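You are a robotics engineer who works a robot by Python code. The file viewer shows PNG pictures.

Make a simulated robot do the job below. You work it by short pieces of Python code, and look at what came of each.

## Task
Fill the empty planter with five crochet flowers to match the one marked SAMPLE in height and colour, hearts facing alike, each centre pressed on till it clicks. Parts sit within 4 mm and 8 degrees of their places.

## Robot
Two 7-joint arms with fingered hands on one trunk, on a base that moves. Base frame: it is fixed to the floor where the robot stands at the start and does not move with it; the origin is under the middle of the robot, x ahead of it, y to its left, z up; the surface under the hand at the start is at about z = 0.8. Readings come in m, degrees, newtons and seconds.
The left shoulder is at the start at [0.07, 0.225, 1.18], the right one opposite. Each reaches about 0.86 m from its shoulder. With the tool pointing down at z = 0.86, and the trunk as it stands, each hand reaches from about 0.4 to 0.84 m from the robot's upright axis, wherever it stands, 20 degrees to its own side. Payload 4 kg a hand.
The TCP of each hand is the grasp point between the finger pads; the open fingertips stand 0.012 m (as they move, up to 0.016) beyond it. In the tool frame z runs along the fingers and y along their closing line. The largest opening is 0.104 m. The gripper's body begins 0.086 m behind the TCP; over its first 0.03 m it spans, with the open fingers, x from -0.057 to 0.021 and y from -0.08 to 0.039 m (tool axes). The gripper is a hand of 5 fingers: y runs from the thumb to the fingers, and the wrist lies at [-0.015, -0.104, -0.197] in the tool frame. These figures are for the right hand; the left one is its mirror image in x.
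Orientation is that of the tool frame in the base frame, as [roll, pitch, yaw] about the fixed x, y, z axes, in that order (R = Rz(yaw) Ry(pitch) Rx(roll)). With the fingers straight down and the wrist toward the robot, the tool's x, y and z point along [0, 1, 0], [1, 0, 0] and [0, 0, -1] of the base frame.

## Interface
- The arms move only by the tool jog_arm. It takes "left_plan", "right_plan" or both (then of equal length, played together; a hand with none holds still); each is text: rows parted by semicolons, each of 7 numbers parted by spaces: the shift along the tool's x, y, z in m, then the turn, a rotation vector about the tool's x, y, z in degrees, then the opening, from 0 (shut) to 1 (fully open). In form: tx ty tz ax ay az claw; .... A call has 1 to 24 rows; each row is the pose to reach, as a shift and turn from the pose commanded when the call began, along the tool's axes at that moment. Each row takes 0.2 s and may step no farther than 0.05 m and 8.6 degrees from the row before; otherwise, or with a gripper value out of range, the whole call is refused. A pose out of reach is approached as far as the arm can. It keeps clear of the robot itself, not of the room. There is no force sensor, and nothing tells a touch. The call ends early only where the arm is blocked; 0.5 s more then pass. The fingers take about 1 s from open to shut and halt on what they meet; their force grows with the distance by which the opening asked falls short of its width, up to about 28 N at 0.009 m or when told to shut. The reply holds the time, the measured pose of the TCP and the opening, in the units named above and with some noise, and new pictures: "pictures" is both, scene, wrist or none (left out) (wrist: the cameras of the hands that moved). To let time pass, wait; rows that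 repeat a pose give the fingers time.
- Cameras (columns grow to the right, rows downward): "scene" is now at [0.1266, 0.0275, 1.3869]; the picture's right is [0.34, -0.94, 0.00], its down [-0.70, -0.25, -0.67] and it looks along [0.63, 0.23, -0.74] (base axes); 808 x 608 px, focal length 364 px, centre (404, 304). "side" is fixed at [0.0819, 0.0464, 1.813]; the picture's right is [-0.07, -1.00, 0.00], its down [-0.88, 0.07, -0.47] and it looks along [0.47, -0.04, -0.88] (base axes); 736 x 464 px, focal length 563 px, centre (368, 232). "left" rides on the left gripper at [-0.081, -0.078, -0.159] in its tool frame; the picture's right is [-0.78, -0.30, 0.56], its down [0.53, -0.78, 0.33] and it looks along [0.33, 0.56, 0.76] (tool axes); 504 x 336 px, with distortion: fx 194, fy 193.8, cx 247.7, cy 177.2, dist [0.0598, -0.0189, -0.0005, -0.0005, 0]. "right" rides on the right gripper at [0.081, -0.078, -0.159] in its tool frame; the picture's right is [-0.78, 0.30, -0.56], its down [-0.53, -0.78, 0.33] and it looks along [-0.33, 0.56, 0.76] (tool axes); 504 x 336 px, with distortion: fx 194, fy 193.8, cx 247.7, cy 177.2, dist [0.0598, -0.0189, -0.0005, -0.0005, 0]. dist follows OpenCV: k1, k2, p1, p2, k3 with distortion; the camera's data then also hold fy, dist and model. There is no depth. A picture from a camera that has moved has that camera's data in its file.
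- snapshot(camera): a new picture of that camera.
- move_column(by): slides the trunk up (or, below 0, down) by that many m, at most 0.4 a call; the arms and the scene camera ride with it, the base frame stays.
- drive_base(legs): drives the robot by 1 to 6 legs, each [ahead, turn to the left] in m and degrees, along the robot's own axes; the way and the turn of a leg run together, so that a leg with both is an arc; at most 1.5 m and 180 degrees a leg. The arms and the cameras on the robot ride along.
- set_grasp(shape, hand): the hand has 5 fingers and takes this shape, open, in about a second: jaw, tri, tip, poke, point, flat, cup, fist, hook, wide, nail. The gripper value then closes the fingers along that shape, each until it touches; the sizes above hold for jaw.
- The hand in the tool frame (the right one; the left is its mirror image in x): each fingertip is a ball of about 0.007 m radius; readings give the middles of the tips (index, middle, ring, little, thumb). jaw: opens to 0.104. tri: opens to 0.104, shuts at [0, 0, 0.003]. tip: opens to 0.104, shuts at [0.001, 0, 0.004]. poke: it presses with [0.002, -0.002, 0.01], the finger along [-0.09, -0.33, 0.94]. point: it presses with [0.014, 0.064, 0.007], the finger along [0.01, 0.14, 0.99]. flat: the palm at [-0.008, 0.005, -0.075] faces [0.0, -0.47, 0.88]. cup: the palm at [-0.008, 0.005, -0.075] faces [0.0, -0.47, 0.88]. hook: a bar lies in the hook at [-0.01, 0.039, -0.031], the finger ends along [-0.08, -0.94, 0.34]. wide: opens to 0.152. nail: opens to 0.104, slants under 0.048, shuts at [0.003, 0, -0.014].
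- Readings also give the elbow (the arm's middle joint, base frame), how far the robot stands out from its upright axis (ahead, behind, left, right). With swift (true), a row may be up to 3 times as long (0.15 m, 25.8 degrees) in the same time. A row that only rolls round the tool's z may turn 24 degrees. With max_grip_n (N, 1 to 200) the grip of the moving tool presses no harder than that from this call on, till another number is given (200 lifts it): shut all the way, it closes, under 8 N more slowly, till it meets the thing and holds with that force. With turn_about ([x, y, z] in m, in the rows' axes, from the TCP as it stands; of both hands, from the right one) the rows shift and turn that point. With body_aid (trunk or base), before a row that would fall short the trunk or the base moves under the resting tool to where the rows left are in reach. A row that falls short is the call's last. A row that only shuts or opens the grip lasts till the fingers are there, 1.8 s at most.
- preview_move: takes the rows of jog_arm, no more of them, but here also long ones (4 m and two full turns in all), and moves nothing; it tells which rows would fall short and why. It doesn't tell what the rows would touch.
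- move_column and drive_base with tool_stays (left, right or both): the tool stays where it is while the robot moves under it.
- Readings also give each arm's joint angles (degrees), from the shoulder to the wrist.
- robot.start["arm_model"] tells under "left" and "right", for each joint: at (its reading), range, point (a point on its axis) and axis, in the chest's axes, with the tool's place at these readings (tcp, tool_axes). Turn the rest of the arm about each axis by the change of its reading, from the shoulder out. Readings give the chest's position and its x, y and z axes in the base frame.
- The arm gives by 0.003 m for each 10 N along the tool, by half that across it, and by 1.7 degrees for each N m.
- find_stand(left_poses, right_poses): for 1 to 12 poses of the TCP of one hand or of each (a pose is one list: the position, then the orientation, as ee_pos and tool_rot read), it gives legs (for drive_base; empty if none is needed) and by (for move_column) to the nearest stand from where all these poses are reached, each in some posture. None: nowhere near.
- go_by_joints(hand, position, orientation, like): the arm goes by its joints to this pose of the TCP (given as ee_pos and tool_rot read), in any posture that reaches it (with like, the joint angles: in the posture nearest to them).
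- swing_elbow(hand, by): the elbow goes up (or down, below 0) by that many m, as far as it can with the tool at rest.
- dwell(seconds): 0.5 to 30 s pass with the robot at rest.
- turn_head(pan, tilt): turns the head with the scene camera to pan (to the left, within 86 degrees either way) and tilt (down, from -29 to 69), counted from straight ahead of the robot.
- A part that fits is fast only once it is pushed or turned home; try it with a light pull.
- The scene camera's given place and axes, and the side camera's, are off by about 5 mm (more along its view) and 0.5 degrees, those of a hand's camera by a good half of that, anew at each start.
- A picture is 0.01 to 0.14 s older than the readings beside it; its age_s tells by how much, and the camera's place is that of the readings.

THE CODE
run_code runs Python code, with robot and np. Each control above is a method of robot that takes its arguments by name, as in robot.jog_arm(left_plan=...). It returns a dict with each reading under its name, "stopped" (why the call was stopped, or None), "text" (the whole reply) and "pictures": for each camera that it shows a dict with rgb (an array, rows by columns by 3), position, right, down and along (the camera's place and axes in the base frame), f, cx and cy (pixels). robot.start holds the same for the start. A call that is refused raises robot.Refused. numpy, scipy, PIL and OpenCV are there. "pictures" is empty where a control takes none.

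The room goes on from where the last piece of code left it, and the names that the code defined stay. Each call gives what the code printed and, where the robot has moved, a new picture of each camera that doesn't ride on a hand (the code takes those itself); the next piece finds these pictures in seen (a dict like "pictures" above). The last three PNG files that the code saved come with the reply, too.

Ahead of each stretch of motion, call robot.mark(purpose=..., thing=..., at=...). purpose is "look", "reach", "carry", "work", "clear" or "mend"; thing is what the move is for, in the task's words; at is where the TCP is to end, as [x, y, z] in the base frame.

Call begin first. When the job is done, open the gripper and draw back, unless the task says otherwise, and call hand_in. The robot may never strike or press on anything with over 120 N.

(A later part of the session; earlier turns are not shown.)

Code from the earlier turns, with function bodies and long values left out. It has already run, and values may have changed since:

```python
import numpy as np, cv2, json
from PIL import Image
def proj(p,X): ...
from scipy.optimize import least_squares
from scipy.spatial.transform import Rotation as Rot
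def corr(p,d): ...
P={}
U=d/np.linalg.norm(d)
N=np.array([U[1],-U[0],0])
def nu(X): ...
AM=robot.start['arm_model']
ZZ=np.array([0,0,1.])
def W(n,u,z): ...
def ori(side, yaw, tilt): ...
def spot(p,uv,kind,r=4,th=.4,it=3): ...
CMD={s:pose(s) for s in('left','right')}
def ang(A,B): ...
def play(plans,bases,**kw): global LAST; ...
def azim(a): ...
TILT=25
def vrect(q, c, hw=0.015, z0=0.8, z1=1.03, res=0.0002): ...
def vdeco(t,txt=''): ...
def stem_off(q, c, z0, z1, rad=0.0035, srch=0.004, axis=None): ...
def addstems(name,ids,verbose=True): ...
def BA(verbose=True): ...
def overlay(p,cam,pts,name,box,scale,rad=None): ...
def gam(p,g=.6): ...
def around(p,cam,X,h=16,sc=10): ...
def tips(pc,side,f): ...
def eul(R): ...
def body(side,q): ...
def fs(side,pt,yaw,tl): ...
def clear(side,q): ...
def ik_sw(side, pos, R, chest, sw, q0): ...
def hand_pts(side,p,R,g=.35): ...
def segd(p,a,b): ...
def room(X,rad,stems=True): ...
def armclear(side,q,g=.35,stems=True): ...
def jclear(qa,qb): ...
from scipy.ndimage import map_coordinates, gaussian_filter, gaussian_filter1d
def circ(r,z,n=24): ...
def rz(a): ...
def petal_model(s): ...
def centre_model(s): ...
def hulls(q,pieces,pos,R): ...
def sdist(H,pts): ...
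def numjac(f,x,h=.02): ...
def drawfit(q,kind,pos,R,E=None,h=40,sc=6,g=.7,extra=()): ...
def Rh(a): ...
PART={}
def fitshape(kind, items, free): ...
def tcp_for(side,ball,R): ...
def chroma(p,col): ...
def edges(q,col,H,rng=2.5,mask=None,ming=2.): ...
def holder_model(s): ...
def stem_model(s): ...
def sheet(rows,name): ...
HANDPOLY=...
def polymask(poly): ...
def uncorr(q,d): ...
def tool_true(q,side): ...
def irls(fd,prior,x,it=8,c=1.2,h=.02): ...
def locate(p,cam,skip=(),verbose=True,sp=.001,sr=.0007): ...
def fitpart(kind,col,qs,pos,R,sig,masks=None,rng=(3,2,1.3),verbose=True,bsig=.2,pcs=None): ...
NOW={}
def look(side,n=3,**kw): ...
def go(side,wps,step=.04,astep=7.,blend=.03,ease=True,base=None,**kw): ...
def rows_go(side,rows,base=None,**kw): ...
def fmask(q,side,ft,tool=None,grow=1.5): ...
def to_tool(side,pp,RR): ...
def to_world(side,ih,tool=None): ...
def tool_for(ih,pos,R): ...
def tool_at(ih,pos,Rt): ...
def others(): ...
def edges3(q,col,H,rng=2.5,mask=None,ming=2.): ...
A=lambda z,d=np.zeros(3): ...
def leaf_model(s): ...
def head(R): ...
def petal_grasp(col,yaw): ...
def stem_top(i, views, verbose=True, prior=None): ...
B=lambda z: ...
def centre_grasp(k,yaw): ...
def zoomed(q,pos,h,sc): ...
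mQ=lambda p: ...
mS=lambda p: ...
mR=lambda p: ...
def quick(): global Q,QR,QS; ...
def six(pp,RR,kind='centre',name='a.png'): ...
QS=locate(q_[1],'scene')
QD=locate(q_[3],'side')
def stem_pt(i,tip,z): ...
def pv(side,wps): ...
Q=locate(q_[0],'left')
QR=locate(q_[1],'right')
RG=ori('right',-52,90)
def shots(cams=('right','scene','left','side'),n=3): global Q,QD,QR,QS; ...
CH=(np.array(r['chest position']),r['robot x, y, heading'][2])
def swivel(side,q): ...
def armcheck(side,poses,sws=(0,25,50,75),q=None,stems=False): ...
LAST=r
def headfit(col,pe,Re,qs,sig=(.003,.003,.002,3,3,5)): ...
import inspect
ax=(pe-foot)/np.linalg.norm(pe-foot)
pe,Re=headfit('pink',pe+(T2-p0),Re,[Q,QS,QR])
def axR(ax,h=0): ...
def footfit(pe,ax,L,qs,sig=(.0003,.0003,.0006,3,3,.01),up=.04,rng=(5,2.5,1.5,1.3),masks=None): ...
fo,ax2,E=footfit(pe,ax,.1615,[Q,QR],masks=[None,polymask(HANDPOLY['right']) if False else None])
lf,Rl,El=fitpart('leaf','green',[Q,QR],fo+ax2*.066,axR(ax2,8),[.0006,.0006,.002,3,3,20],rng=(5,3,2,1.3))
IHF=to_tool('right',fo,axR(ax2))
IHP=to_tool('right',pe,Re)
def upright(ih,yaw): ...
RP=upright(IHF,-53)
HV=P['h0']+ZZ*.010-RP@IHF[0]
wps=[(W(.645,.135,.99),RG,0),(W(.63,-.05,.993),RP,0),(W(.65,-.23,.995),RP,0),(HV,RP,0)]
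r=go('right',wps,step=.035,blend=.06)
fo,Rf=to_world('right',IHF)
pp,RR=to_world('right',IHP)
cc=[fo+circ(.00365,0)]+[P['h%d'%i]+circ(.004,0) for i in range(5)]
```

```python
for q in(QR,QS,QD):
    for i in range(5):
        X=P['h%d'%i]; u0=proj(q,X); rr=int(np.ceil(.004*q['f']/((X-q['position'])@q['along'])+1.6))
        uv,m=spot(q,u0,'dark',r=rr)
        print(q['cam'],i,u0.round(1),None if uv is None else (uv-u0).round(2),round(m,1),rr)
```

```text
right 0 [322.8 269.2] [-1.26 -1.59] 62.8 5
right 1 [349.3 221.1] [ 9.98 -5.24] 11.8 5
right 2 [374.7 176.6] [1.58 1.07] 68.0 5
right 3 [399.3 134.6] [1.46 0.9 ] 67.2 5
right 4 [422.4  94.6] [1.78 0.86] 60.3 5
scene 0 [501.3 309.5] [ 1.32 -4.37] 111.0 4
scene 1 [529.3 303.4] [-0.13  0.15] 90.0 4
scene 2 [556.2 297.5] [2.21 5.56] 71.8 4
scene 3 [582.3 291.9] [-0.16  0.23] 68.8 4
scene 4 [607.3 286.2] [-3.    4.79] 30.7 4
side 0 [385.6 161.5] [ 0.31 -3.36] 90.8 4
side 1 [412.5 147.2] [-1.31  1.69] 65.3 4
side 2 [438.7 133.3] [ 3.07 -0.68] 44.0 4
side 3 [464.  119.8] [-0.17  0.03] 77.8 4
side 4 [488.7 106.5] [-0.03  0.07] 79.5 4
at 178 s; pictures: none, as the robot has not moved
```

```python
RHOLE=.0041; RST=.0035
def soft(H,pts,ss): return np.clip(.5-sdist(H,pts)*ss,0,1)
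def patchfit(q,hole,foot=None,ax=ZZ,w=None,mask=None,ss=3,rh=None,fixr=True,ch=.001,psf=None,up=.03):
    c=proj(q,hole); sc=q['f']/((hole-q['position'])@q['along'])/1000
    if foot is not None: c=(c+proj(q,foot+ax*.004))/2
    w=w or int(round(max(5,sc*(8 if foot is None else 14)))); x0,y0=(c.round().astype(int)-w); n=2*w+1; pad=4
    I=q['rgb'][y0:y0+n,x0:x0+n].astype(float).reshape(-1,3)
    g=(np.arange((n+2*pad)*ss)+.5)/ss-.5-pad; GX,GY=np.meshgrid(g+x0,g+y0); pts=np.c_[GX.ravel(),GY.ravel()]
    px=np.stack(np.meshgrid(np.arange(n)+x0,np.arange(n)+y0),-1).reshape(-1,2).astype(float)
    ok=np.linalg.norm(px-c,axis=1)<=w+.5
    if mask is not None: ok&=~mask(px)
    def bl(m,s,a):
        m=m.reshape(GX.shape); m=(1+a)*gaussian_filter(m,s*ss)-a*gaussian_filter(m,np.hypot(s,1.)*ss)
        return m.reshape(n+2*pad,ss,n+2*pad,ss).mean((1,3))[pad:-pad,pad:-pad].ravel()
    hc=proj(q,hole)
    def model(x):
        Hh=hulls(q,[circ((rh or RHOLE)+x[4]/1000,0)],hole,np.eye(3)); H=soft(Hh,pts-x[0:2],ss); cols=[np.ones(len(px)),(px[:,0]-c[0])/w,(px[:,1]-c[1])/w]
        if foot is not None:
            r_=RST+x[5]/1000; Hs=hulls(q,[np.r_[circ(r_,up),circ(r_,ch),circ(r_-ch,0)]],foot,axR(ax)); S=soft(Hs,pts-x[2:4],ss); H=H*(1-S)
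            d=proj(q,foot+ax*.01)-proj(q,foot); d/=np.linalg.norm(d); t=((pts-proj(q,foot)-x[2:4])@[-d[1],d[0]])
            cols+=[bl(S,x[6],x[7])]
        cols+=[bl(H,x[6],x[7])]
        A=np.stack(cols,1); co=np.linalg.lstsq(A[ok],I[ok],rcond=None)[0]; return A@co
    p0=psf or ((.75,0) if q['cam'] in('left','right') else (.45,.6))
    def f(x):
        e=(model(x)-I)[ok]@np.array([.3,.6,.1]); return np.r_[e/3,x[:4]/3,x[4:6]/(.03 if fixr else 1),(x[6]-p0[0])/.1,(x[7]-p0[1])/.2]
    x=np.r_[0,0,0,0,0,0,p0].astype(float); s=least_squares(f,x,x_scale=[1,1,1,1,1,1,.3,.5],loss='soft_l1',diff_step=None,jac=lambda x:numjac(f,x,.03),max_nfev=25)
    M=model(s.x).reshape(n,n,3); im=np.hstack([I.reshape(n,n,3),M,np.where(ok[:,None],128+3*(I-M.reshape(-1,3)),0).reshape(n,n,3)]).clip(0,255).astype(np.uint8)
    return s.x,cv2.resize(im,(900,300),interpolation=cv2.INTER_NEAREST),np.sqrt(np.mean(s.fun[:-8]**2))*3
mR_=polymask(HANDPOLY['right']); print(HANDPOLY['right'])
rows=[]
for q,i in((QR,3),(QR,4),(QS,3),(QD,3),(QD,4)):
    x,im,e=patchfit(q,P['h%d'%i],fixr=False); print(q['cam'],i,x.round(2),round(e,1)); rows.append([im])
sheet(rows[::2],'b.png')
handR=lambda p:(p[:,0]-324.0)*.92-(p[:,1]-256)*.39>-2.0
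rows=[]
for q in(QR,QS,QD):
    x,im,e=patchfit(q,P['h0'],fo+ZZ*.001,mask=handR if q is QR else None,fixr=False); print(q['cam'],x.round(2),round(e,1)); rows.append([im])
sheet(rows,'a.png')
```

```text
[[504. 225.]
 [430. 228.]
 [360. 168.]
 [315. 140.]
 [290. 142.]
 [245. 165.]
 [236. 195.]
 [226. 235.]
 [228. 258.]
 [270. 282.]
 [322. 262.]
 [370. 310.]
 [372. 336.]
 [504. 336.]]
right 3 [ 1.26  0.89  0.    0.   -0.1   0.    0.82  0.14] 1.7
right 4 [ 1.51  0.92 -0.    0.    0.11 -0.    0.79  0.08] 1.6
scene 3 [-0.21  0.12  0.    0.    0.2  -0.    0.38  0.58] 9.4
side 3 [-0.2   0.06 -0.   -0.   -0.18 -0.    0.33  0.53] 2.5
side 4 [-0.1   0.1  -0.    0.   -0.25 -0.    0.34  0.65] 2.1
right [ 1.24  1.34  1.35 -0.14 -0.44  0.02  0.88  0.08] 8.3
scene [-0.02  0.06 -0.23 -0.15  0.45  0.19  0.4   0.81] 10.4
side [-0.07  0.12 -0.18 -0.52 -0.03  0.14  0.26  0.21] 7.9
at 178 s; pictures: b.png, a.png
```

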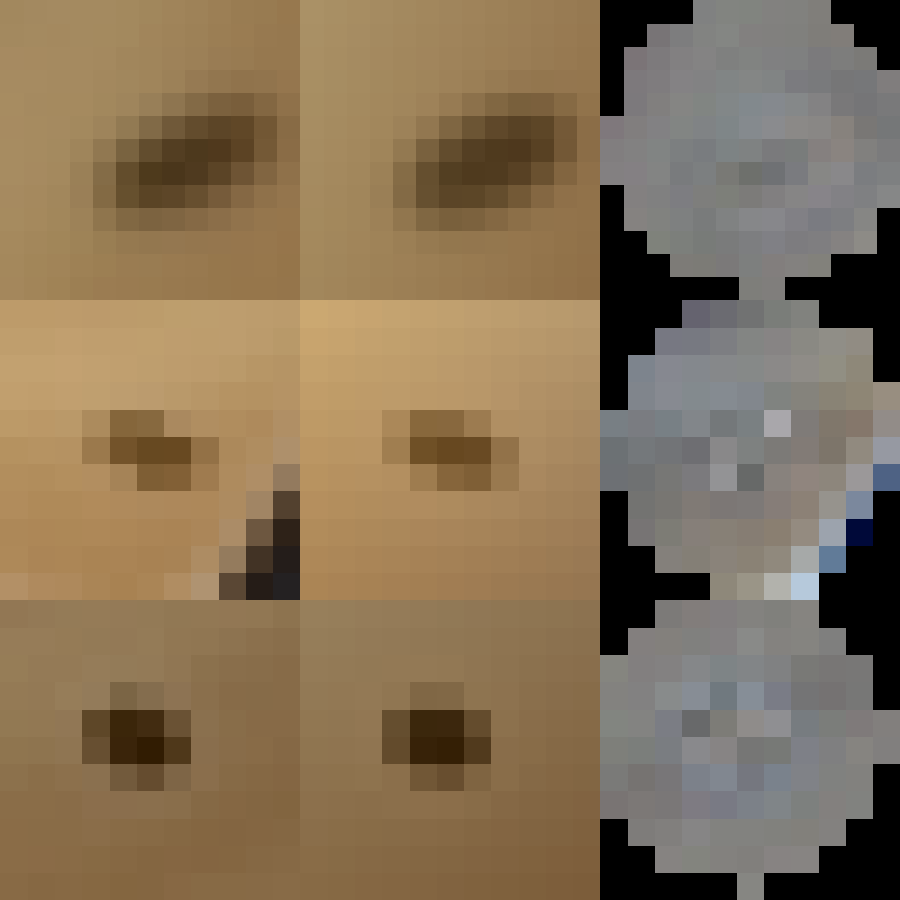

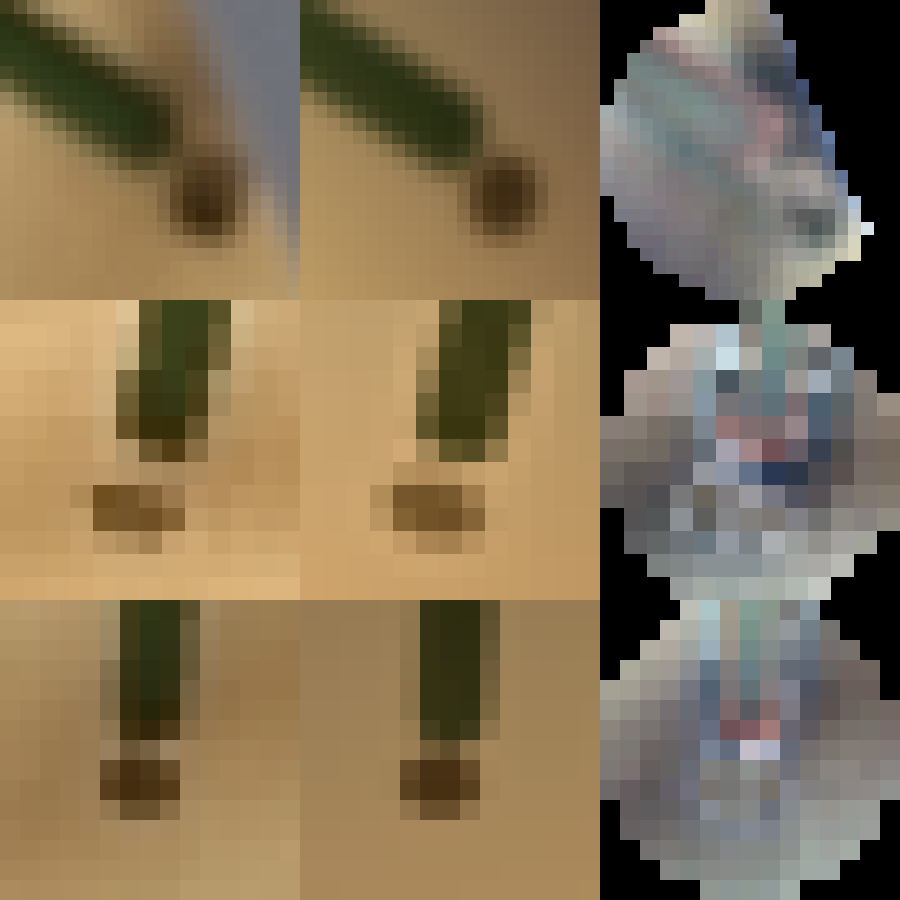

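```python
def Jp(q,X): return np.stack([(proj(q,X+v*.0005)-proj(q,X-v*.0005)) for v in(N,U,ZZ)],1)
def footrel(hole,fo,qs,ax=ZZ,zsig=1.,name='a.png',masks=None,it=1):
    A_=[];b=[];rows=[]
    for q in qs:
        x,im,e=patchfit(q,hole,fo,ax,mask=handR if q['cam']=='right' else None); rows.append([im]); J=Jp(q,fo); s=.2 if q['cam']=='right' else .15
        d=x[2:4]-x[:2]; print(q['cam'],x[:4].round(2),'e %.1f'%e,'alone (n,u) mm',np.linalg.solve(J[:,:2],d).round(2),'per mm z',np.linalg.solve(J[:,:2],-J[:,2]).round(2)); A_+=list(J/s); b+=list(d/s)
    A_.append(np.array([0,0,1/zsig])); b.append(0); A_=np.array(A_); x=np.linalg.lstsq(A_,np.array(b),rcond=None)[0]
    f2=fo+(x[0]*N+x[1]*U+x[2]*ZZ)/1000; print('foot - hole mm',(nu(f2-hole)*1000).round(2),'sd',np.sqrt(np.diag(np.linalg.inv(A_.T@A_))).round(2),'res',(A_@x-b).round(1)); sheet(rows,name); return f2
pp,RR=headfit('pink',pp,RR,[QS,QD])
print('foot z by petal',pp[2]-.1615, 'pred',nu(fo+ZZ*.001-P['h0'])*1000)
f2=footrel(P['h0'],fo+ZZ*.001,[QR,QS,QD])
print('axis',nu((pp-f2)/np.linalg.norm(pp-f2)))
```

```text
petal nuz [ 0.7008 -0.3011  1.0298] head 46.8 axis [-0.027 -0.002  1.   ] n [61, 72] rms 0.48 sd [0.53 0.18 0.46 0.63 0.68 0.65] bias [-0.12 -0.11]
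foot z by petal 0.8682580093078829 pred [-0.716  -0.9722  8.4909]
right [ 1.28  1.25  1.32 -0.16] e 8.3 alone (n,u) mm [ 1.05 -1.24] per mm z [-0.84 -0.17]
scene [ 0.04  0.1  -0.23 -0.11] e 10.5 alone (n,u) mm [0.72 0.35] per mm z [-1.02  0.56]
side [-0.06  0.13 -0.12 -0.63] e 8.0 alone (n,u) mm [ 1.79 -0.72] per mm z [-0.64  0.33]
foot - hole mm [ 1.75 -1.89  6.97] sd [0.4  0.18 0.47] res [-0.6 -0.2  1.1 -0.5 -0.5  1.1 -1.5]
axis [-0.0069  0.0012  1.    ]
at 178 s; pictures: a.png
```

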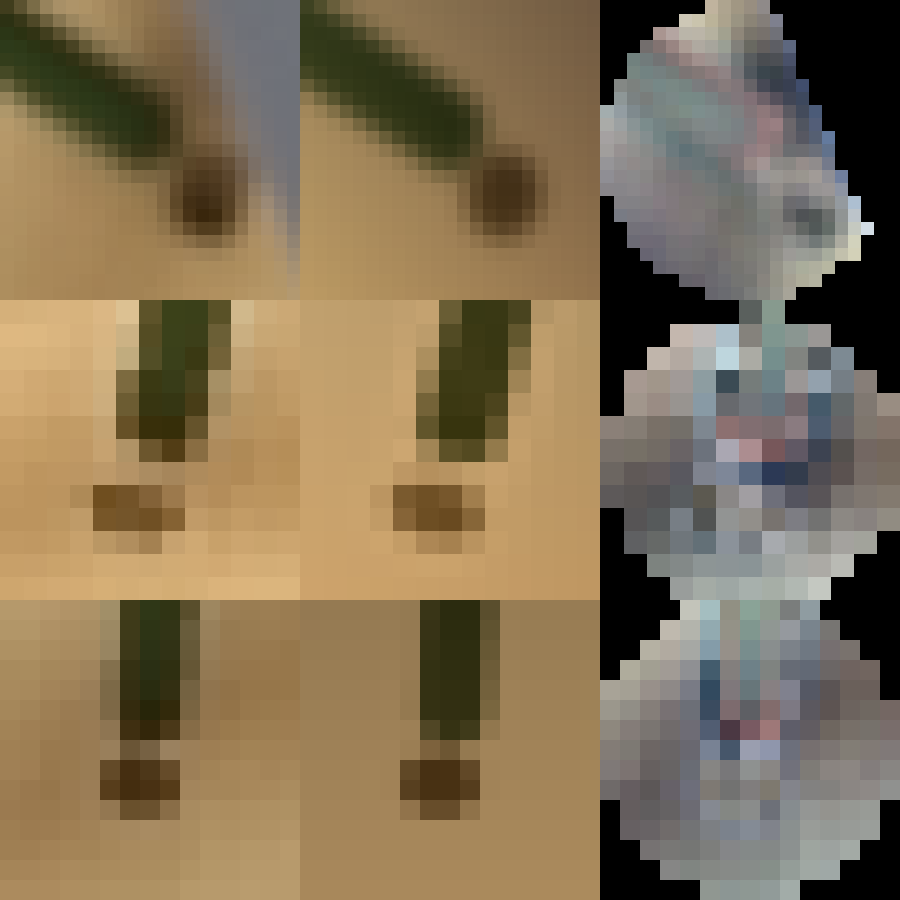

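```python
p0,R0_=NOW['right']; d=-N*.0012+U*.0018-ZZ*.0055
r=rows_go('right',[(p0+d*np.array([.8,.8,.55]),R0_,0),(p0+d,R0_,0)])
shots(('right','scene','side'),n=4)
pp,RR=headfit('pink',pp+d,RR,[QS,QD])
f3=footrel(P['h0'],f2+d+ZZ*.0006-N*.0005,[QR,QS,QD])
cc=[f3+circ(.0035,0)]+[P['h%d'%i]+circ(.004,0) for i in range(5)]
sheet([[drawfit(QR,None,f3,Re,h=15,sc=14),drawfit(QS,None,f3,Re,h=10,sc=21),drawfit(QD,None,f3,Re,h=10,sc=21)]],'b.png')
```

```text
right nuz [ 0.697  -0.3003  0.9822] yaw -53.1  err vs cmd mm [ 1.7  0.5 -0.1] deg 0.15 gap 0.0003 q [-19.8, 38.9, 20.7, 111.0, -17.2, -20.9, 147.0] elbow [ 0.1777 -0.4187  0.9383] t 178.6 rows 2
no landmarks
right true [ 0.697  -0.3003  0.9822] minus cmd [ 1.7  0.5 -0.1] deg 0.15 d [0. 0. 0.]
petal nuz [ 0.7013 -0.2998  1.023 ] head 46.4 axis [-0.016  0.005  1.   ] n [58, 71] rms 0.43 sd [0.54 0.18 0.48 0.62 0.72 0.62] bias [-0.01 -0.05]
right [-1.76 -3.05  2.44  2.1 ] e 7.0 alone (n,u) mm [-8.51  0.81] per mm z [-0.84 -0.16]
scene [ 0.05 -0.08 -0.22 -0.2 ] e 10.5 alone (n,u) mm [0.48 0.42] per mm z [-1.01  0.55]
side [ 0.14  0.08 -0.37  1.03] e 8.7 alone (n,u) mm [-1.73  2.01] per mm z [-0.64  0.33]
foot - hole mm [-4.1   1.56  1.06] sd [0.4  0.18 0.48] res [-11.2  -7.2   0.8  12.3   4.3   7.3  -1. ]
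at 179 s; pictures: scene, side, a.png, b.png
```

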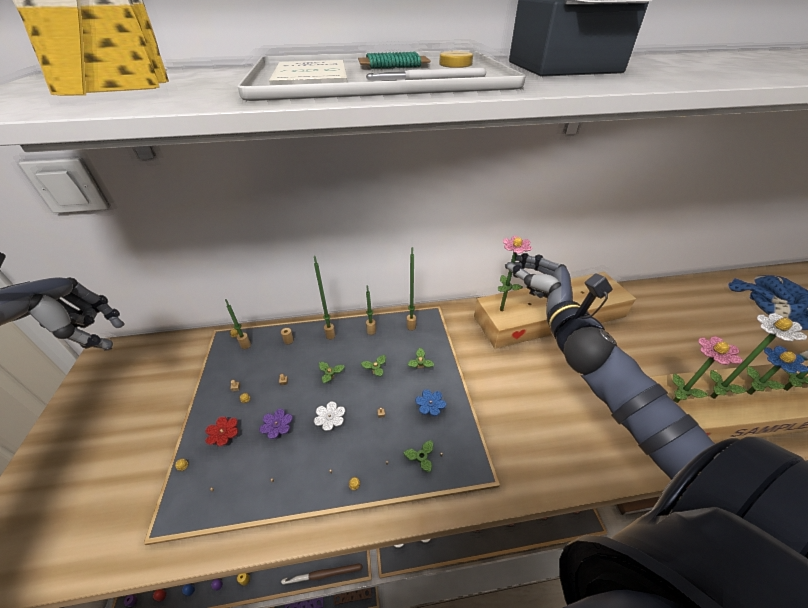

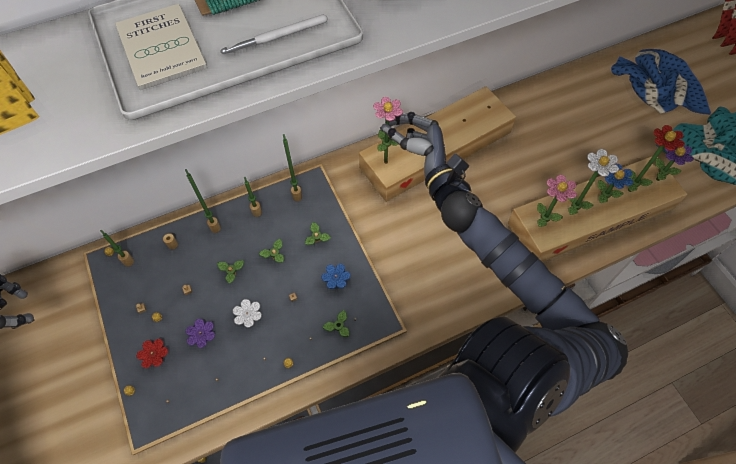

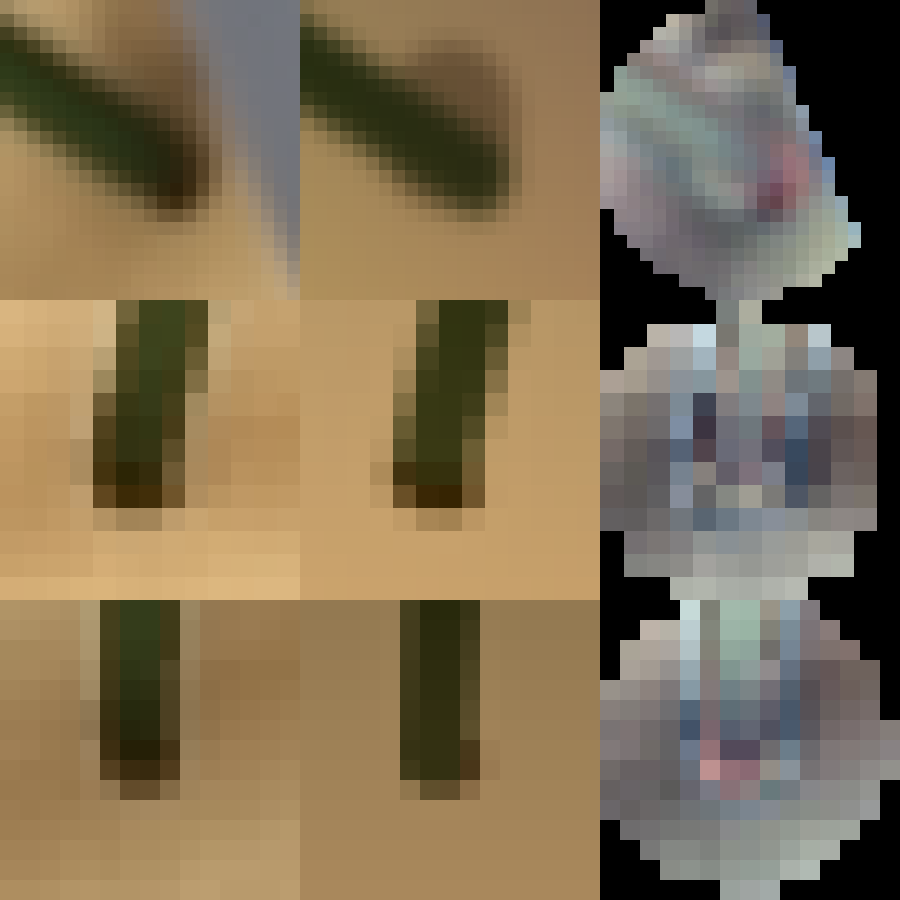

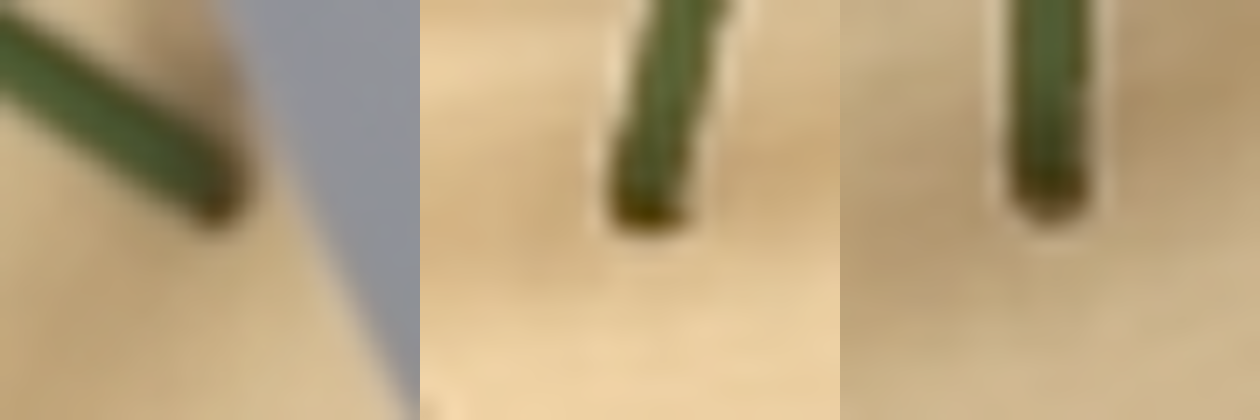

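```python
def holecam(q,ids,sp=.001,sr=.0012,verbose=True,extra=()):
    ob=[]
    for i in ids:
        X=P['h%d'%i]; x,im,e=patchfit(q,X)
        if e<6: ob.append((X,proj(q,X)+x[:2]))
        elif verbose: print('skip',i,round(e,1))
    ob+=list(extra)
    f=lambda y:np.r_[np.concatenate([(proj(corr(q,y/1000),X)-uv)/.15 for X,uv in ob]),y[:3]/(sp*1000),y[3:]/(sr*1000)]
    s=least_squares(f,np.zeros(6)); q2=corr(q,s.x/1000); q2['cam']=q['cam']
    if verbose: print('holecam',q['cam'],s.x.round(2),'res',(s.fun[:-6]*.15).round(2))
    return q2
QR2=holecam(QR,[2,3,4]); tp=tool_true(QR2,'right'); print(nu(tp[0]))
print('h0 px shift',proj(QR2,P['h0'])-proj(QR,P['h0']))
_pf=patchfit
src=inspect.getsource(patchfit).replace("up=.03):","up=.03,hsig=3.):").replace("x[:4]/3,","x[:2]/hsig,x[2:4]/3,").replace("def patchfit","def patchfit")
import linecache
def redefine(src,tag):
    fn='<redef-%s>'%tag; linecache.cache[fn]=(len(src),None,src.splitlines(True),fn); exec(compile(src,fn,'exec'),globals())
redefine(src,'pf1')
fg=P['h0']+ZZ*.002; rows=[]
for q in(QR2,QS,QD):
    x,im,e=patchfit(q,P['h0'],fg,mask=handR if q['cam']=='right' else None,hsig=.02); J=Jp(q,fg); rows.append([im])
    print(q['cam'],x.round(2),round(e,1),np.linalg.solve(J[:,:2],x[2:4]-x[:2]).round(2),'foot px',proj(q,fg)+x[2:4])
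sheet(rows,'a.png')
print('foot px before',proj(QR,to_world('right',IHF)[0]+ZZ*.001)+[1.32,-.16])
```

```text
holecam right [-0.59 -1.05 -1.1   0.94  0.43 -0.05] res [-0.13  0.03  0.08  0.01  0.03 -0.07]
[ 0.6964 -0.3009  0.9837]
h0 px shift [0.084  0.6772]
right [-0.01 -0.18 -0.14 -0.44 -0.    0.05  0.85 -0.27] 10.7 [ 0.33 -0.11] foot px [320.2046 265.5945]
scene [ 0.02 -0.01 -0.19 -0.2   0.03  0.12  0.26  0.04] 10.5 [0.63 0.22] foot px [501.2279 308.6035]
side [-0.    0.01 -0.32  0.38  0.02  0.15  0.17  0.16] 8.8 [-0.56  1.  ] foot px [385.2799 161.3475]
foot px before [320.4748 265.8986]
at 179 s; pictures: a.png
```

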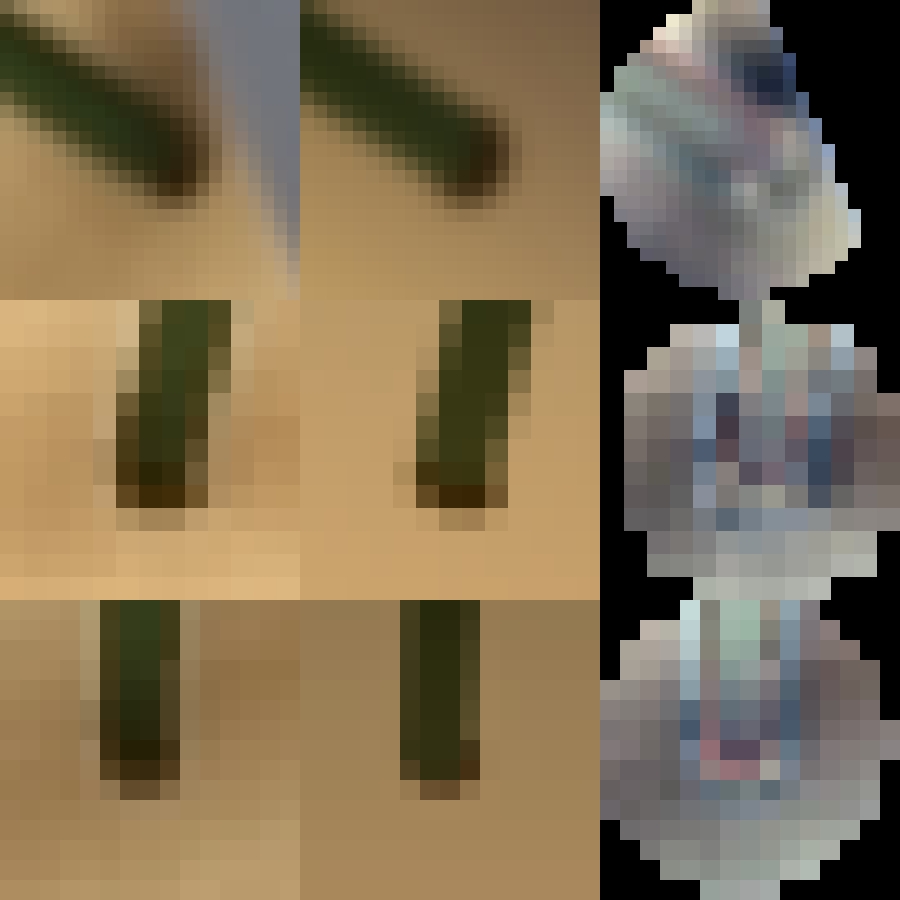

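```python
QRa=QR; ppR=to_tool('right',*headfit('pink',pp,RR,[QR2,QS,QD]))[0]
p0,R0_=CMD['right']; d=-N*.0009
r=rows_go('right',[(p0+d,R0_,0),(p0+d-ZZ*.002,R0_,0),(p0+d-ZZ*.004,R0_,0),(p0+d-ZZ*.007,R0_,0)],base=CMD['right'])
shots(('right','scene','side'),n=3)
QR2=holecam(QR,[2,3,4]); print(nu(tool_true(QR2,'right')[0]))
pp,RR=headfit('pink',pp-ZZ*.007,RR,[QR2,QS,QD])
u0=proj(QR2,pp+ZZ*.008); print('centre px before/after',spot(QRa,u0,'yellow',r=13)[0],spot(QR,u0,'yellow',r=13)[0])
sheet([[drawfit(QR,None,f3,Re,h=15,sc=14),drawfit(QS,None,f3,Re,h=10,sc=21),drawfit(QD,None,f3,Re,h=10,sc=21)]],'b.png')
```

```text
petal nuz [ 0.6998 -0.2987  1.0252] head 45.3 axis [-0.022 -0.002  1.   ] n [109, 58, 70] rms 0.47 sd [0.21 0.13 0.09 0.23 0.28 0.45] bias [-0.23 -0.19 -0.12]
right nuz [ 0.6942 -0.3001  0.9768] yaw -53.1  err vs cmd mm [-0.2  0.6  1.4] deg 0.17 gap 0.0003 q [-19.8, 37.6, 20.6, 110.5, -18.0, -19.8, 146.7] elbow [ 0.1745 -0.412   0.9348] t 179.7 rows 4
no landmarks
right true [ 0.6942 -0.3001  0.9768] minus cmd [-0.2  0.6  1.4] deg 0.17 d [0. 0. 0.]
holecam right [-0.02 -0.5   0.03  0.49  0.32  0.69] res [-0.13 -0.11  0.06  0.07  0.07  0.03]
[ 0.6944 -0.3006  0.9771]
petal nuz [ 0.6975 -0.2986  1.0187] head 46.0 axis [-0.022 -0.002  1.   ] n [109, 60, 73] rms 0.46 sd [0.2  0.13 0.09 0.23 0.27 0.47] bias [-0.29 -0.23 -0.17]
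centre px before/after [202.167  192.4006] [202.1378 192.4217]
at 180 s; pictures: scene, side, b.png
```

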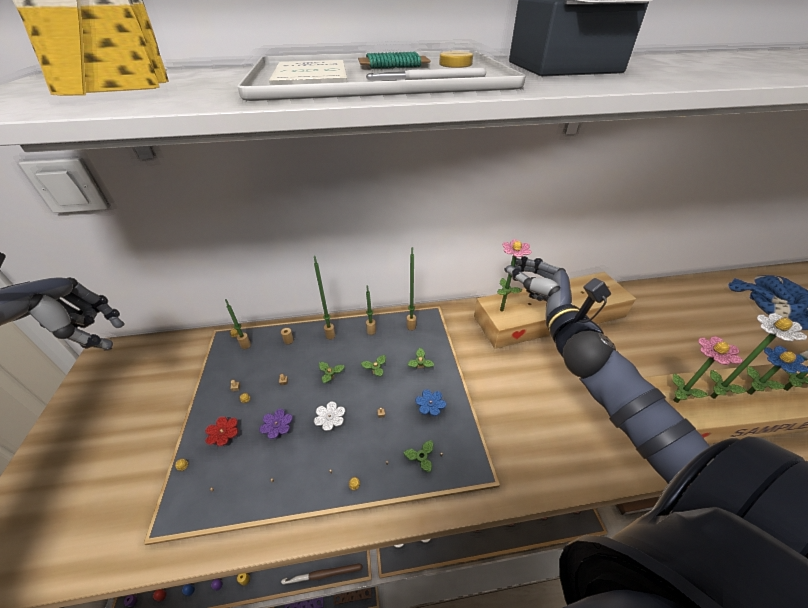

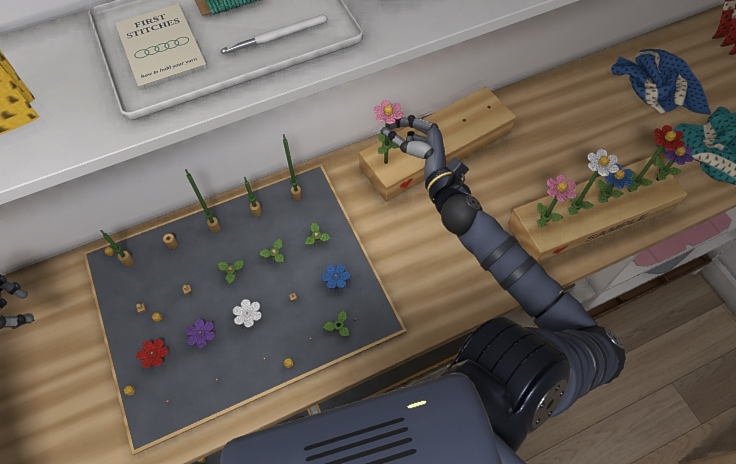

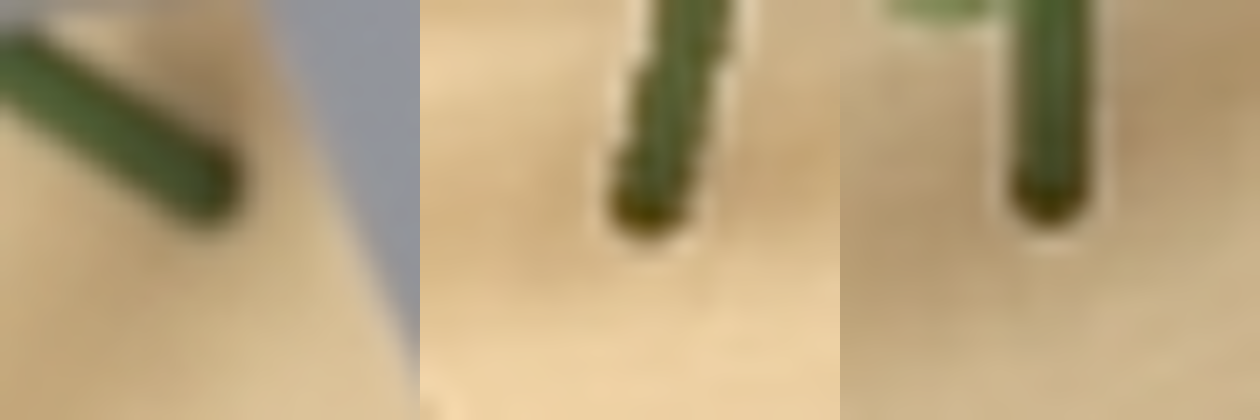

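```python
p0,R0_=CMD['right']; d=N*.0012
r=rows_go('right',[(p0+d*k-ZZ*z,R0_,0) for k,z in((.3,.004),(.7,.011),(1,.018),(1,.024),(1,.028),(1,.0305))],base=CMD['right'])
shots(('right','scene','side'),n=3)
QR2=holecam(QR,[3,4]); print(nu(tool_true(QR2,'right')[0]))
pp,RR=headfit('pink',pp-ZZ*.029+d,RR,[QR2,QS,QD])
print('centre px',spot(QR,u0,'yellow',r=13)[0])
Image.fromarray(cv2.resize(gam(QR,.7)['rgb'],None,fx=2,fy=2,interpolation=cv2.INTER_CUBIC)).save('b.png')
```

```text
right nuz [ 0.6957 -0.2998  0.9454] yaw -53.2  err vs cmd mm [0.1 0.9 0.5] deg 0.11 gap 0.0003 q [-17.8, 32.8, 20.1, 106.2, -20.9, -14.9, 144.9] elbow [ 0.1698 -0.3917  0.915 ] t 181.1 rows 6
no landmarks
right true [ 0.6957 -0.2998  0.9454] minus cmd [0.1 0.9 0.5] deg 0.11 d [0. 0. 0.]
holecam right [-0.63 -1.58 -0.07  0.5  -0.32 -0.75] res [ 0.05 -0.   -0.07 -0.04]
[ 0.6962 -0.3008  0.9468]
petal nuz [ 0.6996 -0.2991  0.9879] head 47.5 axis [-0.033 -0.005  0.999] n [100, 61, 71] rms 0.50 sd [0.21 0.13 0.1  0.24 0.3  0.44] bias [-0.05 -0.19 -0.33]
centre px [201.9168 192.2834]
at 181 s; pictures: scene, side, b.png
```

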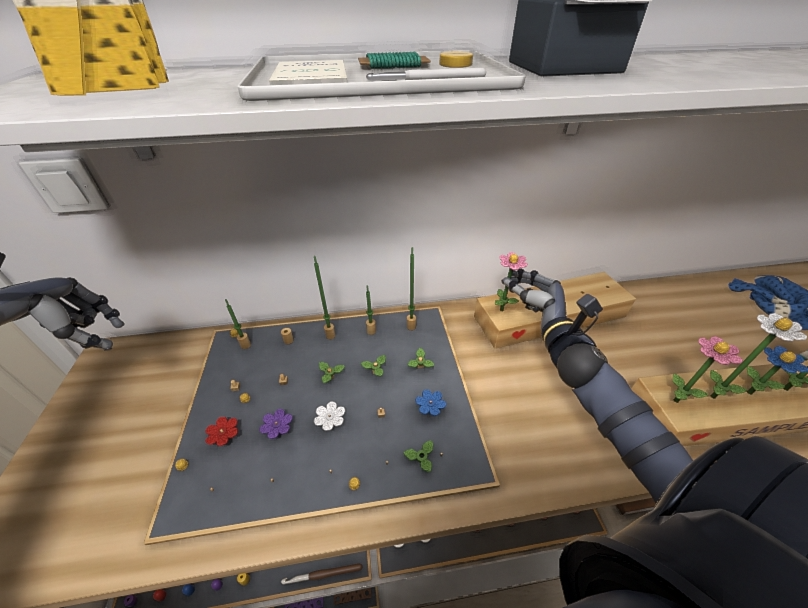

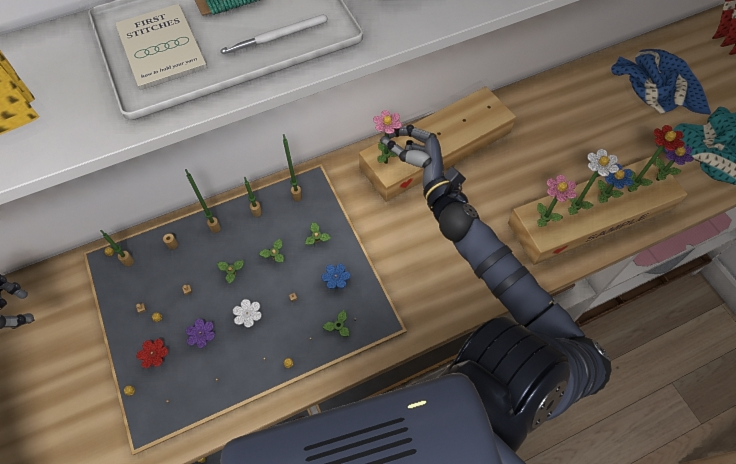

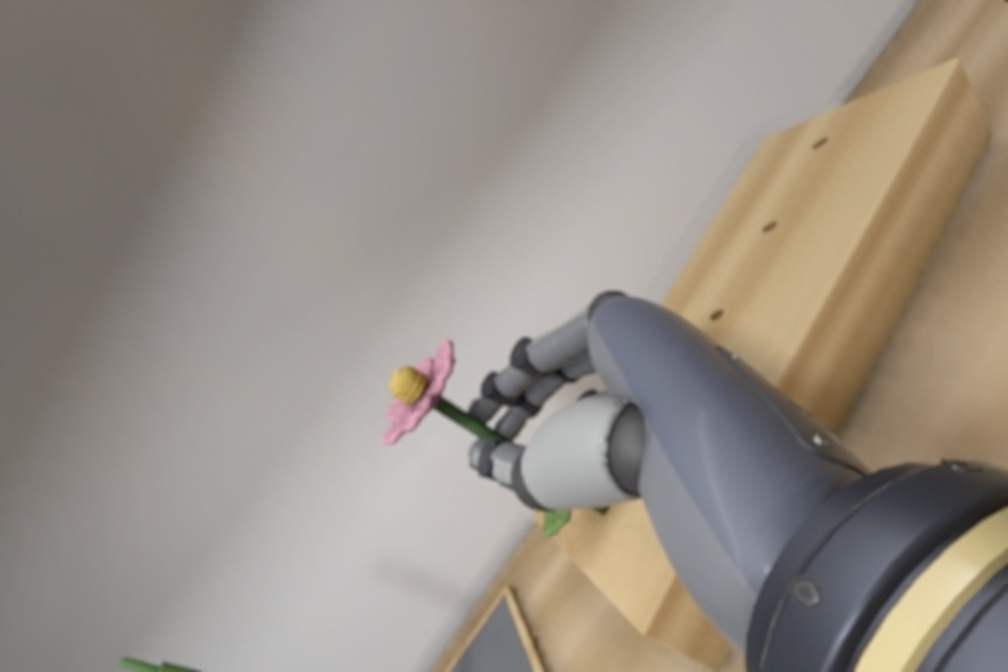

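```python
print(PART.keys())
if 'll' not in PART: PART['ll']=(W(.4313,-.0744,.8163),Rh(74.7))
print(nu(PART['ll'][0]),head(PART['ll'][1]))
def leaf_grasp(k,yaw,dz=-.0025):
    R=ori('left',yaw,TILT); b=PART[k][0]+azim(yaw+90)*.0095+ZZ*dz; return tcp_for('left',b,R),R
G,RL=leaf_grasp('ll',-15.3,-.001)
NOW['right']=tool_true(QR2,'right'); shots(('left',))
p0,R0_=NOW['right']
WAIT=(W(.60,-.22,.98),ori('right',-40,80))
wr=[(p0,R0_,.2),(p0-R0_[:,2]*.045+ZZ*.002,R0_,.25),(W(.615,-.315,.965),R0_,.25),(WAIT[0],WAIT[1],.25)]
wl=[(W(.50,.08,.93),ori('left',-10,25),.32),(G+ZZ*.03,RL,.32)]
print(pv('right',wr)); print(pv('left',wl+[(G,RL,.32)]))
armcheck('right',[(w[0],w[1]) for w in wr],sws=(10,30,45))
RG0=ori('right',-30,90); armcheck('right',[(W(.66,.15,.93),RG0),(W(.73,.2534,.903),RG0),(W(.73,.2534,.95),RG0)],sws=(0,15,30))
for y in(-100,-110): armcheck('right',[(P['h4']+ZZ*.105,ori('right',y,90)),(P['h4']+ZZ*.062,ori('right',y,90))],sws=(0,20,40))
print(pv('right',[(W(.6,-.1,.97),RG0,.2),(W(.66,.15,.93),RG0,.2),(W(.73,.2534,.903),RG0,.2),(W(.73,.2534,.95),RG0,.2),(W(.62,.15,.97),RG0,.2),(W(.60,-.2,.97),ori('right',-80,90),0),(W(.62,-.42,.97),ori('right',-105,90),0),(P['h4']+ZZ*.105,ori('right',-110,90),0),(P['h4']+ZZ*.062,ori('right',-110,90),0)]))
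```

```text
dict_keys(['lp1', 'lp2', 'lp3', 'lp4', 'red', 'purple', 'white', 'pink', 'blue', 'c0', 'c1', 'c2', 'c3', 'c4', 'stem0', 'ho0', 'stem1', 'ho1', 'stem2', 'ho2', 'stem3', 'ho3', 'stem4', 'ho4', 'll'])
[ 0.4313 -0.0744  0.8163] 74.73706527576287
left true [0.6025 0.3765 0.9986] minus cmd [ 2.5 -3.5 -1.4] deg 0.75 d [-0.3 -0.3  0.9]
every row is in reach
every row is in reach
[ 0.6962 -0.3008  0.9468] sw10 q2 8 q7 50 bench 0.039 sample 0.100 | sw30 q2 20 q7 88 bench 0.045 sample 0.097 | sw45 q2 31 q7 138 bench 0.052 sample 0.089
[ 0.6602 -0.3277  0.9506] sw10 q2 5 q7 41 bench 0.041 sample 0.069 | sw30 q2 17 q7 66 bench 0.055 sample 0.069 | sw45 q2 27 q7 113 bench 0.059 sample 0.069
[ 0.615 -0.315  0.965] sw10 q2 -1 q7 43 bench 0.072 sample 0.088 | sw30 q2 11 q7 67 bench 0.077 sample 0.088 | sw45 q2 21 q7 108 bench 0.077 sample 0.088
[ 0.6  -0.22  0.98] sw10 q2 0 q7 50 bench 0.092 sample 0.133 | sw30 q2 14 q7 70 bench 0.109 sample 0.133 | sw45 q2 25 q7 93 bench 0.119 sample 0.133
[0.66 0.15 0.93] sw0 q2 -2 q7 135 bench 0.015 sample 0.337 | sw15 q2 8 q7 153 bench 0.017 sample 0.281 | sw30 q2 17 q7 165 bench 0.020 sample 0.230
[0.73   0.2534 0.903 ] sw0 q2 -11 q7 181 bench 0.008 sample 0.379 | sw15 q2 -4 q7 183 bench 0.008 sample 0.347 | sw30 q2 2 q7 187 bench 0.008 sample 0.321
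[0.73   0.2534 0.95  ] sw0 q2 -11 q7 155 bench 0.039 sample 0.379 | sw15 q2 -3 q7 164 bench 0.040 sample 0.343 | sw30 q2 3 q7 172 bench 0.049 sample 0.312
[ 0.7381 -0.5691  0.9642] sw0 q2 18 q7 136 bench 0.033 sample 0.053 | sw20 q2 28 q7 156 bench 0.039 sample 0.037 | sw40 q2 38 q7 170 bench 0.058 sample 0.017
[ 0.7381 -0.5691  0.9212] sw0 q2 18 q7 155 bench 0.015 sample 0.053 | sw20 q2 26 q7 169 bench 0.021 sample 0.038 | sw40 q2 36 q7 180 bench 0.026 sample 0.021
[ 0.7381 -0.5691  0.9642] sw0 q2 18 q7 154 bench 0.029 sample 0.084 | sw20 q2 28 q7 163 bench 0.042 sample 0.063 | sw40 q2 39 q7 173 bench 0.060 sample 0.040
[ 0.7381 -0.5691  0.9212] sw0 q2 18 q7 168 bench 0.017 sample 0.084 | sw20 q2 27 q7 174 bench 0.024 sample 0.065 | sw40 q2 37 q7 181 bench 0.026 sample 0.045
right hand would fall short: row 3 (row 3: joint 7 at its end (1 is at the shoulder); short by 0.019 m and 0.0 degrees; another posture of the arm reaches the last pose; with body_aid the robot looks for a place from which the row
at 181 s; pictures: scene, side
```

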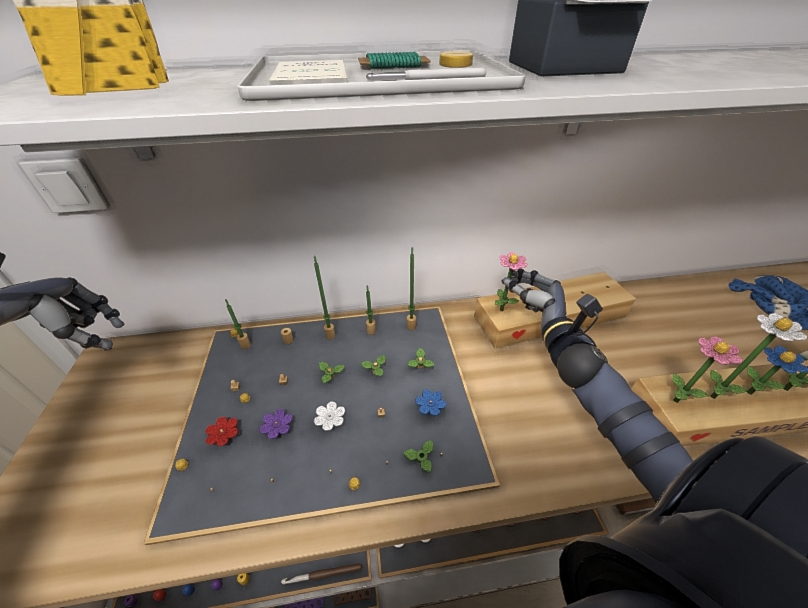

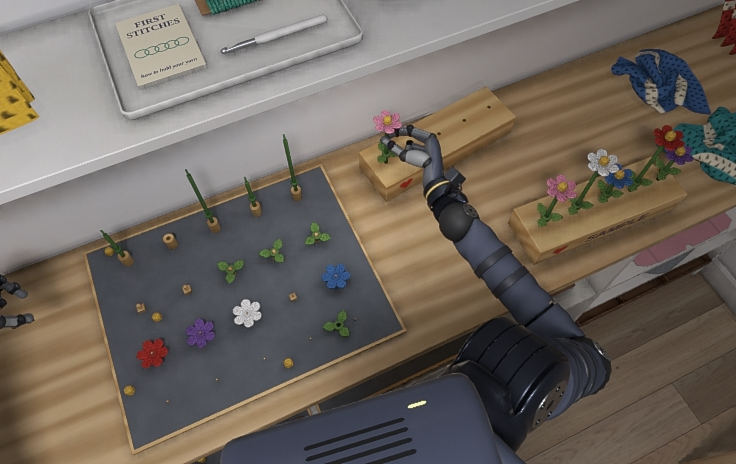

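```python
print(AM['right']['range'])
q0=np.array([26.,-1,-34,75,-70,-52,171])
for tl in(90,83,76):
  for y in(-40,-30,-20,-10,0):
    out=[]
    for sw in(0,15):
        qq,e=ik_sw('right',W(.73,.2534,.903),ori('right',y,tl),CH,sw,q0); b=body('right',qq)
        out.append('sw%d q %s el %s wr %s e%.1f'%(sw,qq.round(0),b['elbow'].round(3),b['wrist'].round(3),e))
    print(tl,y,' | '.join(out))
for nm,X,ys in(('h4',P['h4']+ZZ*.062,(-100,-110)),):
  for tl in(90,83,76):
    for y in ys:
        out=[]
        for sw in(10,35):
            qq,e=ik_sw('right',X,ori('right',y,tl),CH,sw,np.array(LAST['right_joint angles'])); b=body('right',qq)
            out.append('sw%d q %s el %s wr %s e%.1f'%(sw,qq.round(0),b['elbow'].round(3),b['wrist'].round(3),e))
        print(nm,tl,y,' | '.join(out))
```

```text
[[-66.0, 170.0], [-23.0, 147.0], [-147.0, 147.0], [2.0, 144.0], [-164.0, 164.0], [-115.0, 115.0], [-172.0, 172.0]]
90 -40 sw0 q [ 30. -14. -22.  56. -93. -33. 183.] el [ 0.308 -0.053  0.918] wr [0.523 0.169 0.888] e0.0 | sw15 q [ 33.  -8. -35.  56. -80. -40. 184.] el [ 0.334 -0.075  0.922] wr [0.523 0.169 0.888] e0.0
90 -30 sw0 q [ 28. -11. -19.  60. -91. -19. 181.] el [ 0.309 -0.071  0.909] wr [0.541 0.135 0.888] e0.0 | sw15 q [ 31.  -4. -32.  60. -79. -26. 183.] el [ 0.336 -0.097  0.914] wr [0.541 0.135 0.888] e0.0
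90 -20 sw0 q [ 29.  -8. -15.  60. -91.  -4. 181.] el [ 0.317 -0.083  0.908] wr [0.564 0.104 0.888] e0.0 | sw15 q [ 31.  -2. -28.  60. -82. -12. 185.] el [ 0.342 -0.111  0.913] wr [0.564 0.104 0.888] e0.0
90 -10 sw0 q [ 31.  -7. -11.  57. -84.  10. 173.] el [ 0.332 -0.09   0.914] wr [0.593 0.077 0.888] e0.0 | sw15 q [ 33.   0. -24.  57. -43.   4. 146.] el [ 0.353 -0.118  0.918] wr [0.593 0.077 0.888] e0.0
90 0 sw0 q [ 35.  -5.  -7.  51. -82.  24. 171.] el [ 0.356 -0.092  0.928] wr [0.626 0.056 0.888] e0.0 | sw15 q [ 37.   1. -21.  51. -63.  18. 165.] el [ 0.372 -0.118  0.932] wr [0.626 0.056 0.888] e0.0
83 -40 sw0 q [ 29. -13. -22.  61. -76. -34. 162.] el [ 0.307 -0.054  0.916] wr [0.523 0.169 0.912] e0.0 | sw15 q [ 33.  -7. -35.  61. -66. -42. 166.] el [ 0.335 -0.078  0.921] wr [0.523 0.169 0.912] e0.0
83 -30 sw0 q [ 28. -10. -19.  65. -62. -21. 148.] el [ 0.309 -0.072  0.909] wr [0.541 0.134 0.912] e0.0 | sw15 q [ 31.  -3. -31.  65. -59. -28. 158.] el [ 0.337 -0.1    0.913] wr [0.541 0.134 0.912] e0.0
83 -20 sw0 q [ 28.  -8. -15.  65. -23. -11. 109.] el [ 0.316 -0.084  0.908] wr [0.564 0.103 0.912] e0.0 | sw15 q [ 31.  -1. -27.  65. -41. -16. 140.] el [ 0.343 -0.114  0.912] wr [0.564 0.103 0.912] e0.0
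83 -10 sw0 q [  31.   -6.  -11.   62. -132.   14.  217.] el [ 0.331 -0.091  0.913] wr [0.593 0.077 0.912] e0.0 | sw15 q [ 33.   1. -24.  62.  28.  -8.  71.] el [ 0.354 -0.122  0.918] wr [0.593 0.077 0.912] e0.0
83 0 sw0 q [  35.   -5.   -7.   56. -106.   25.  190.] el [ 0.353 -0.094  0.926] wr [0.626 0.056 0.912] e0.0 | sw15 q [ 36.   2. -20.  56. -96.  18. 194.] el [ 0.372 -0.123  0.93 ] wr [0.626 0.056 0.912] e0.0
76 -40 sw0 q [ 30. -14. -22.  64. -62. -38. 145.] el [ 0.309 -0.052  0.919] wr [0.525 0.171 0.936] e0.0 | sw15 q [ 34.  -7. -34.  64. -54. -45. 151.] el [ 0.339 -0.078  0.923] wr [0.525 0.171 0.936] e0.0
76 -30 sw0 q [ 29. -11. -19.  68. -45. -28. 127.] el [ 0.311 -0.069  0.911] wr [0.542 0.137 0.936] e0.0 | sw15 q [ 32.  -3. -31.  68. -43. -34. 139.] el [ 0.341 -0.099  0.916] wr [0.542 0.137 0.936] e0.0
76 -20 sw0 q [ 29.  -8. -15.  68. -15. -20.  96.] el [ 0.319 -0.082  0.91 ] wr [0.565 0.106 0.936] e0.0 | sw15 q [ 32.  -1. -27.  68. -23. -23. 118.] el [ 0.346 -0.114  0.915] wr [0.565 0.106 0.936] e0.0
76 -10 sw0 q [  31.   -7.  -11.   66. -154.   21.  235.] el [ 0.333 -0.089  0.915] wr [0.593 0.079 0.936] e0.0 | sw15 q [ 33.   1. -24.  66.  16. -18.  79.] el [ 0.357 -0.122  0.92 ] wr [0.593 0.079 0.936] e0.0
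76 0 sw0 q [  35.   -5.   -7.   60. -126.   28.  206.] el [ 0.354 -0.092  0.927] wr [0.626 0.058 0.936] e0.0 | sw15 q [  37.    2.  -20.   60. -122.   22.  216.] el [ 0.374 -0.124  0.932] wr [0.626 0.058 0.936] e0.0
h4 90 -100 sw10 q [ 10.  22.  43.  74. -66. -22. 163.] el [ 0.283 -0.296  0.891] wr [ 0.562 -0.432  0.906] e0.0 | sw35 q [  1.  34.  27.  74. -59. -36. 178.] el [ 0.259 -0.364  0.916] wr [ 0.562 -0.432  0.906] e0.0
h4 90 -110 sw10 q [ 13.  22.  37.  71. -74. -36. 171.] el [ 0.299 -0.29   0.896] wr [ 0.588 -0.403  0.906] e0.0 | sw35 q [  6.  34.  20.  71. -60. -50. 179.] el [ 0.282 -0.357  0.92 ] wr [ 0.588 -0.403  0.906] e0.0
h4 83 -100 sw10 q [ 10.  22.  43.  78. -46. -27. 139.] el [ 0.284 -0.298  0.892] wr [ 0.562 -0.432  0.93 ] e0.0 | sw35 q [  0.  35.  28.  78. -44. -39. 160.] el [ 0.257 -0.369  0.919] wr [ 0.562 -0.432  0.93 ] e0.0
h4 83 -110 sw10 q [ 13.  22.  38.  75. -60. -40. 153.] el [ 0.3   -0.292  0.897] wr [ 0.588 -0.403  0.93 ] e0.0 | sw35 q [  5.  35.  21.  75. -49. -52. 166.] el [ 0.28  -0.363  0.923] wr [ 0.588 -0.403  0.93 ] e0.0
h4 76 -100 sw10 q [ 11.  23.  43.  81. -34. -34. 124.] el [ 0.288 -0.302  0.895] wr [ 0.564 -0.432  0.954] e0.0 | sw35 q [  0.  36.  29.  81. -32. -44. 146.] el [ 0.26  -0.375  0.924] wr [ 0.564 -0.432  0.954] e0.0
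h4 76 -110 sw10 q [ 14.  23.  38.  78. -49. -45. 139.] el [ 0.305 -0.295  0.9  ] wr [ 0.591 -0.404  0.954] e0.0 | sw35 q [  5.  37.  22.  78. -39. -56. 154.] el [ 0.283 -0.368  0.928] wr [ 0.59  -0.404  0.954] e0.0
at 181 s; pictures: none, as the robot has not moved
```

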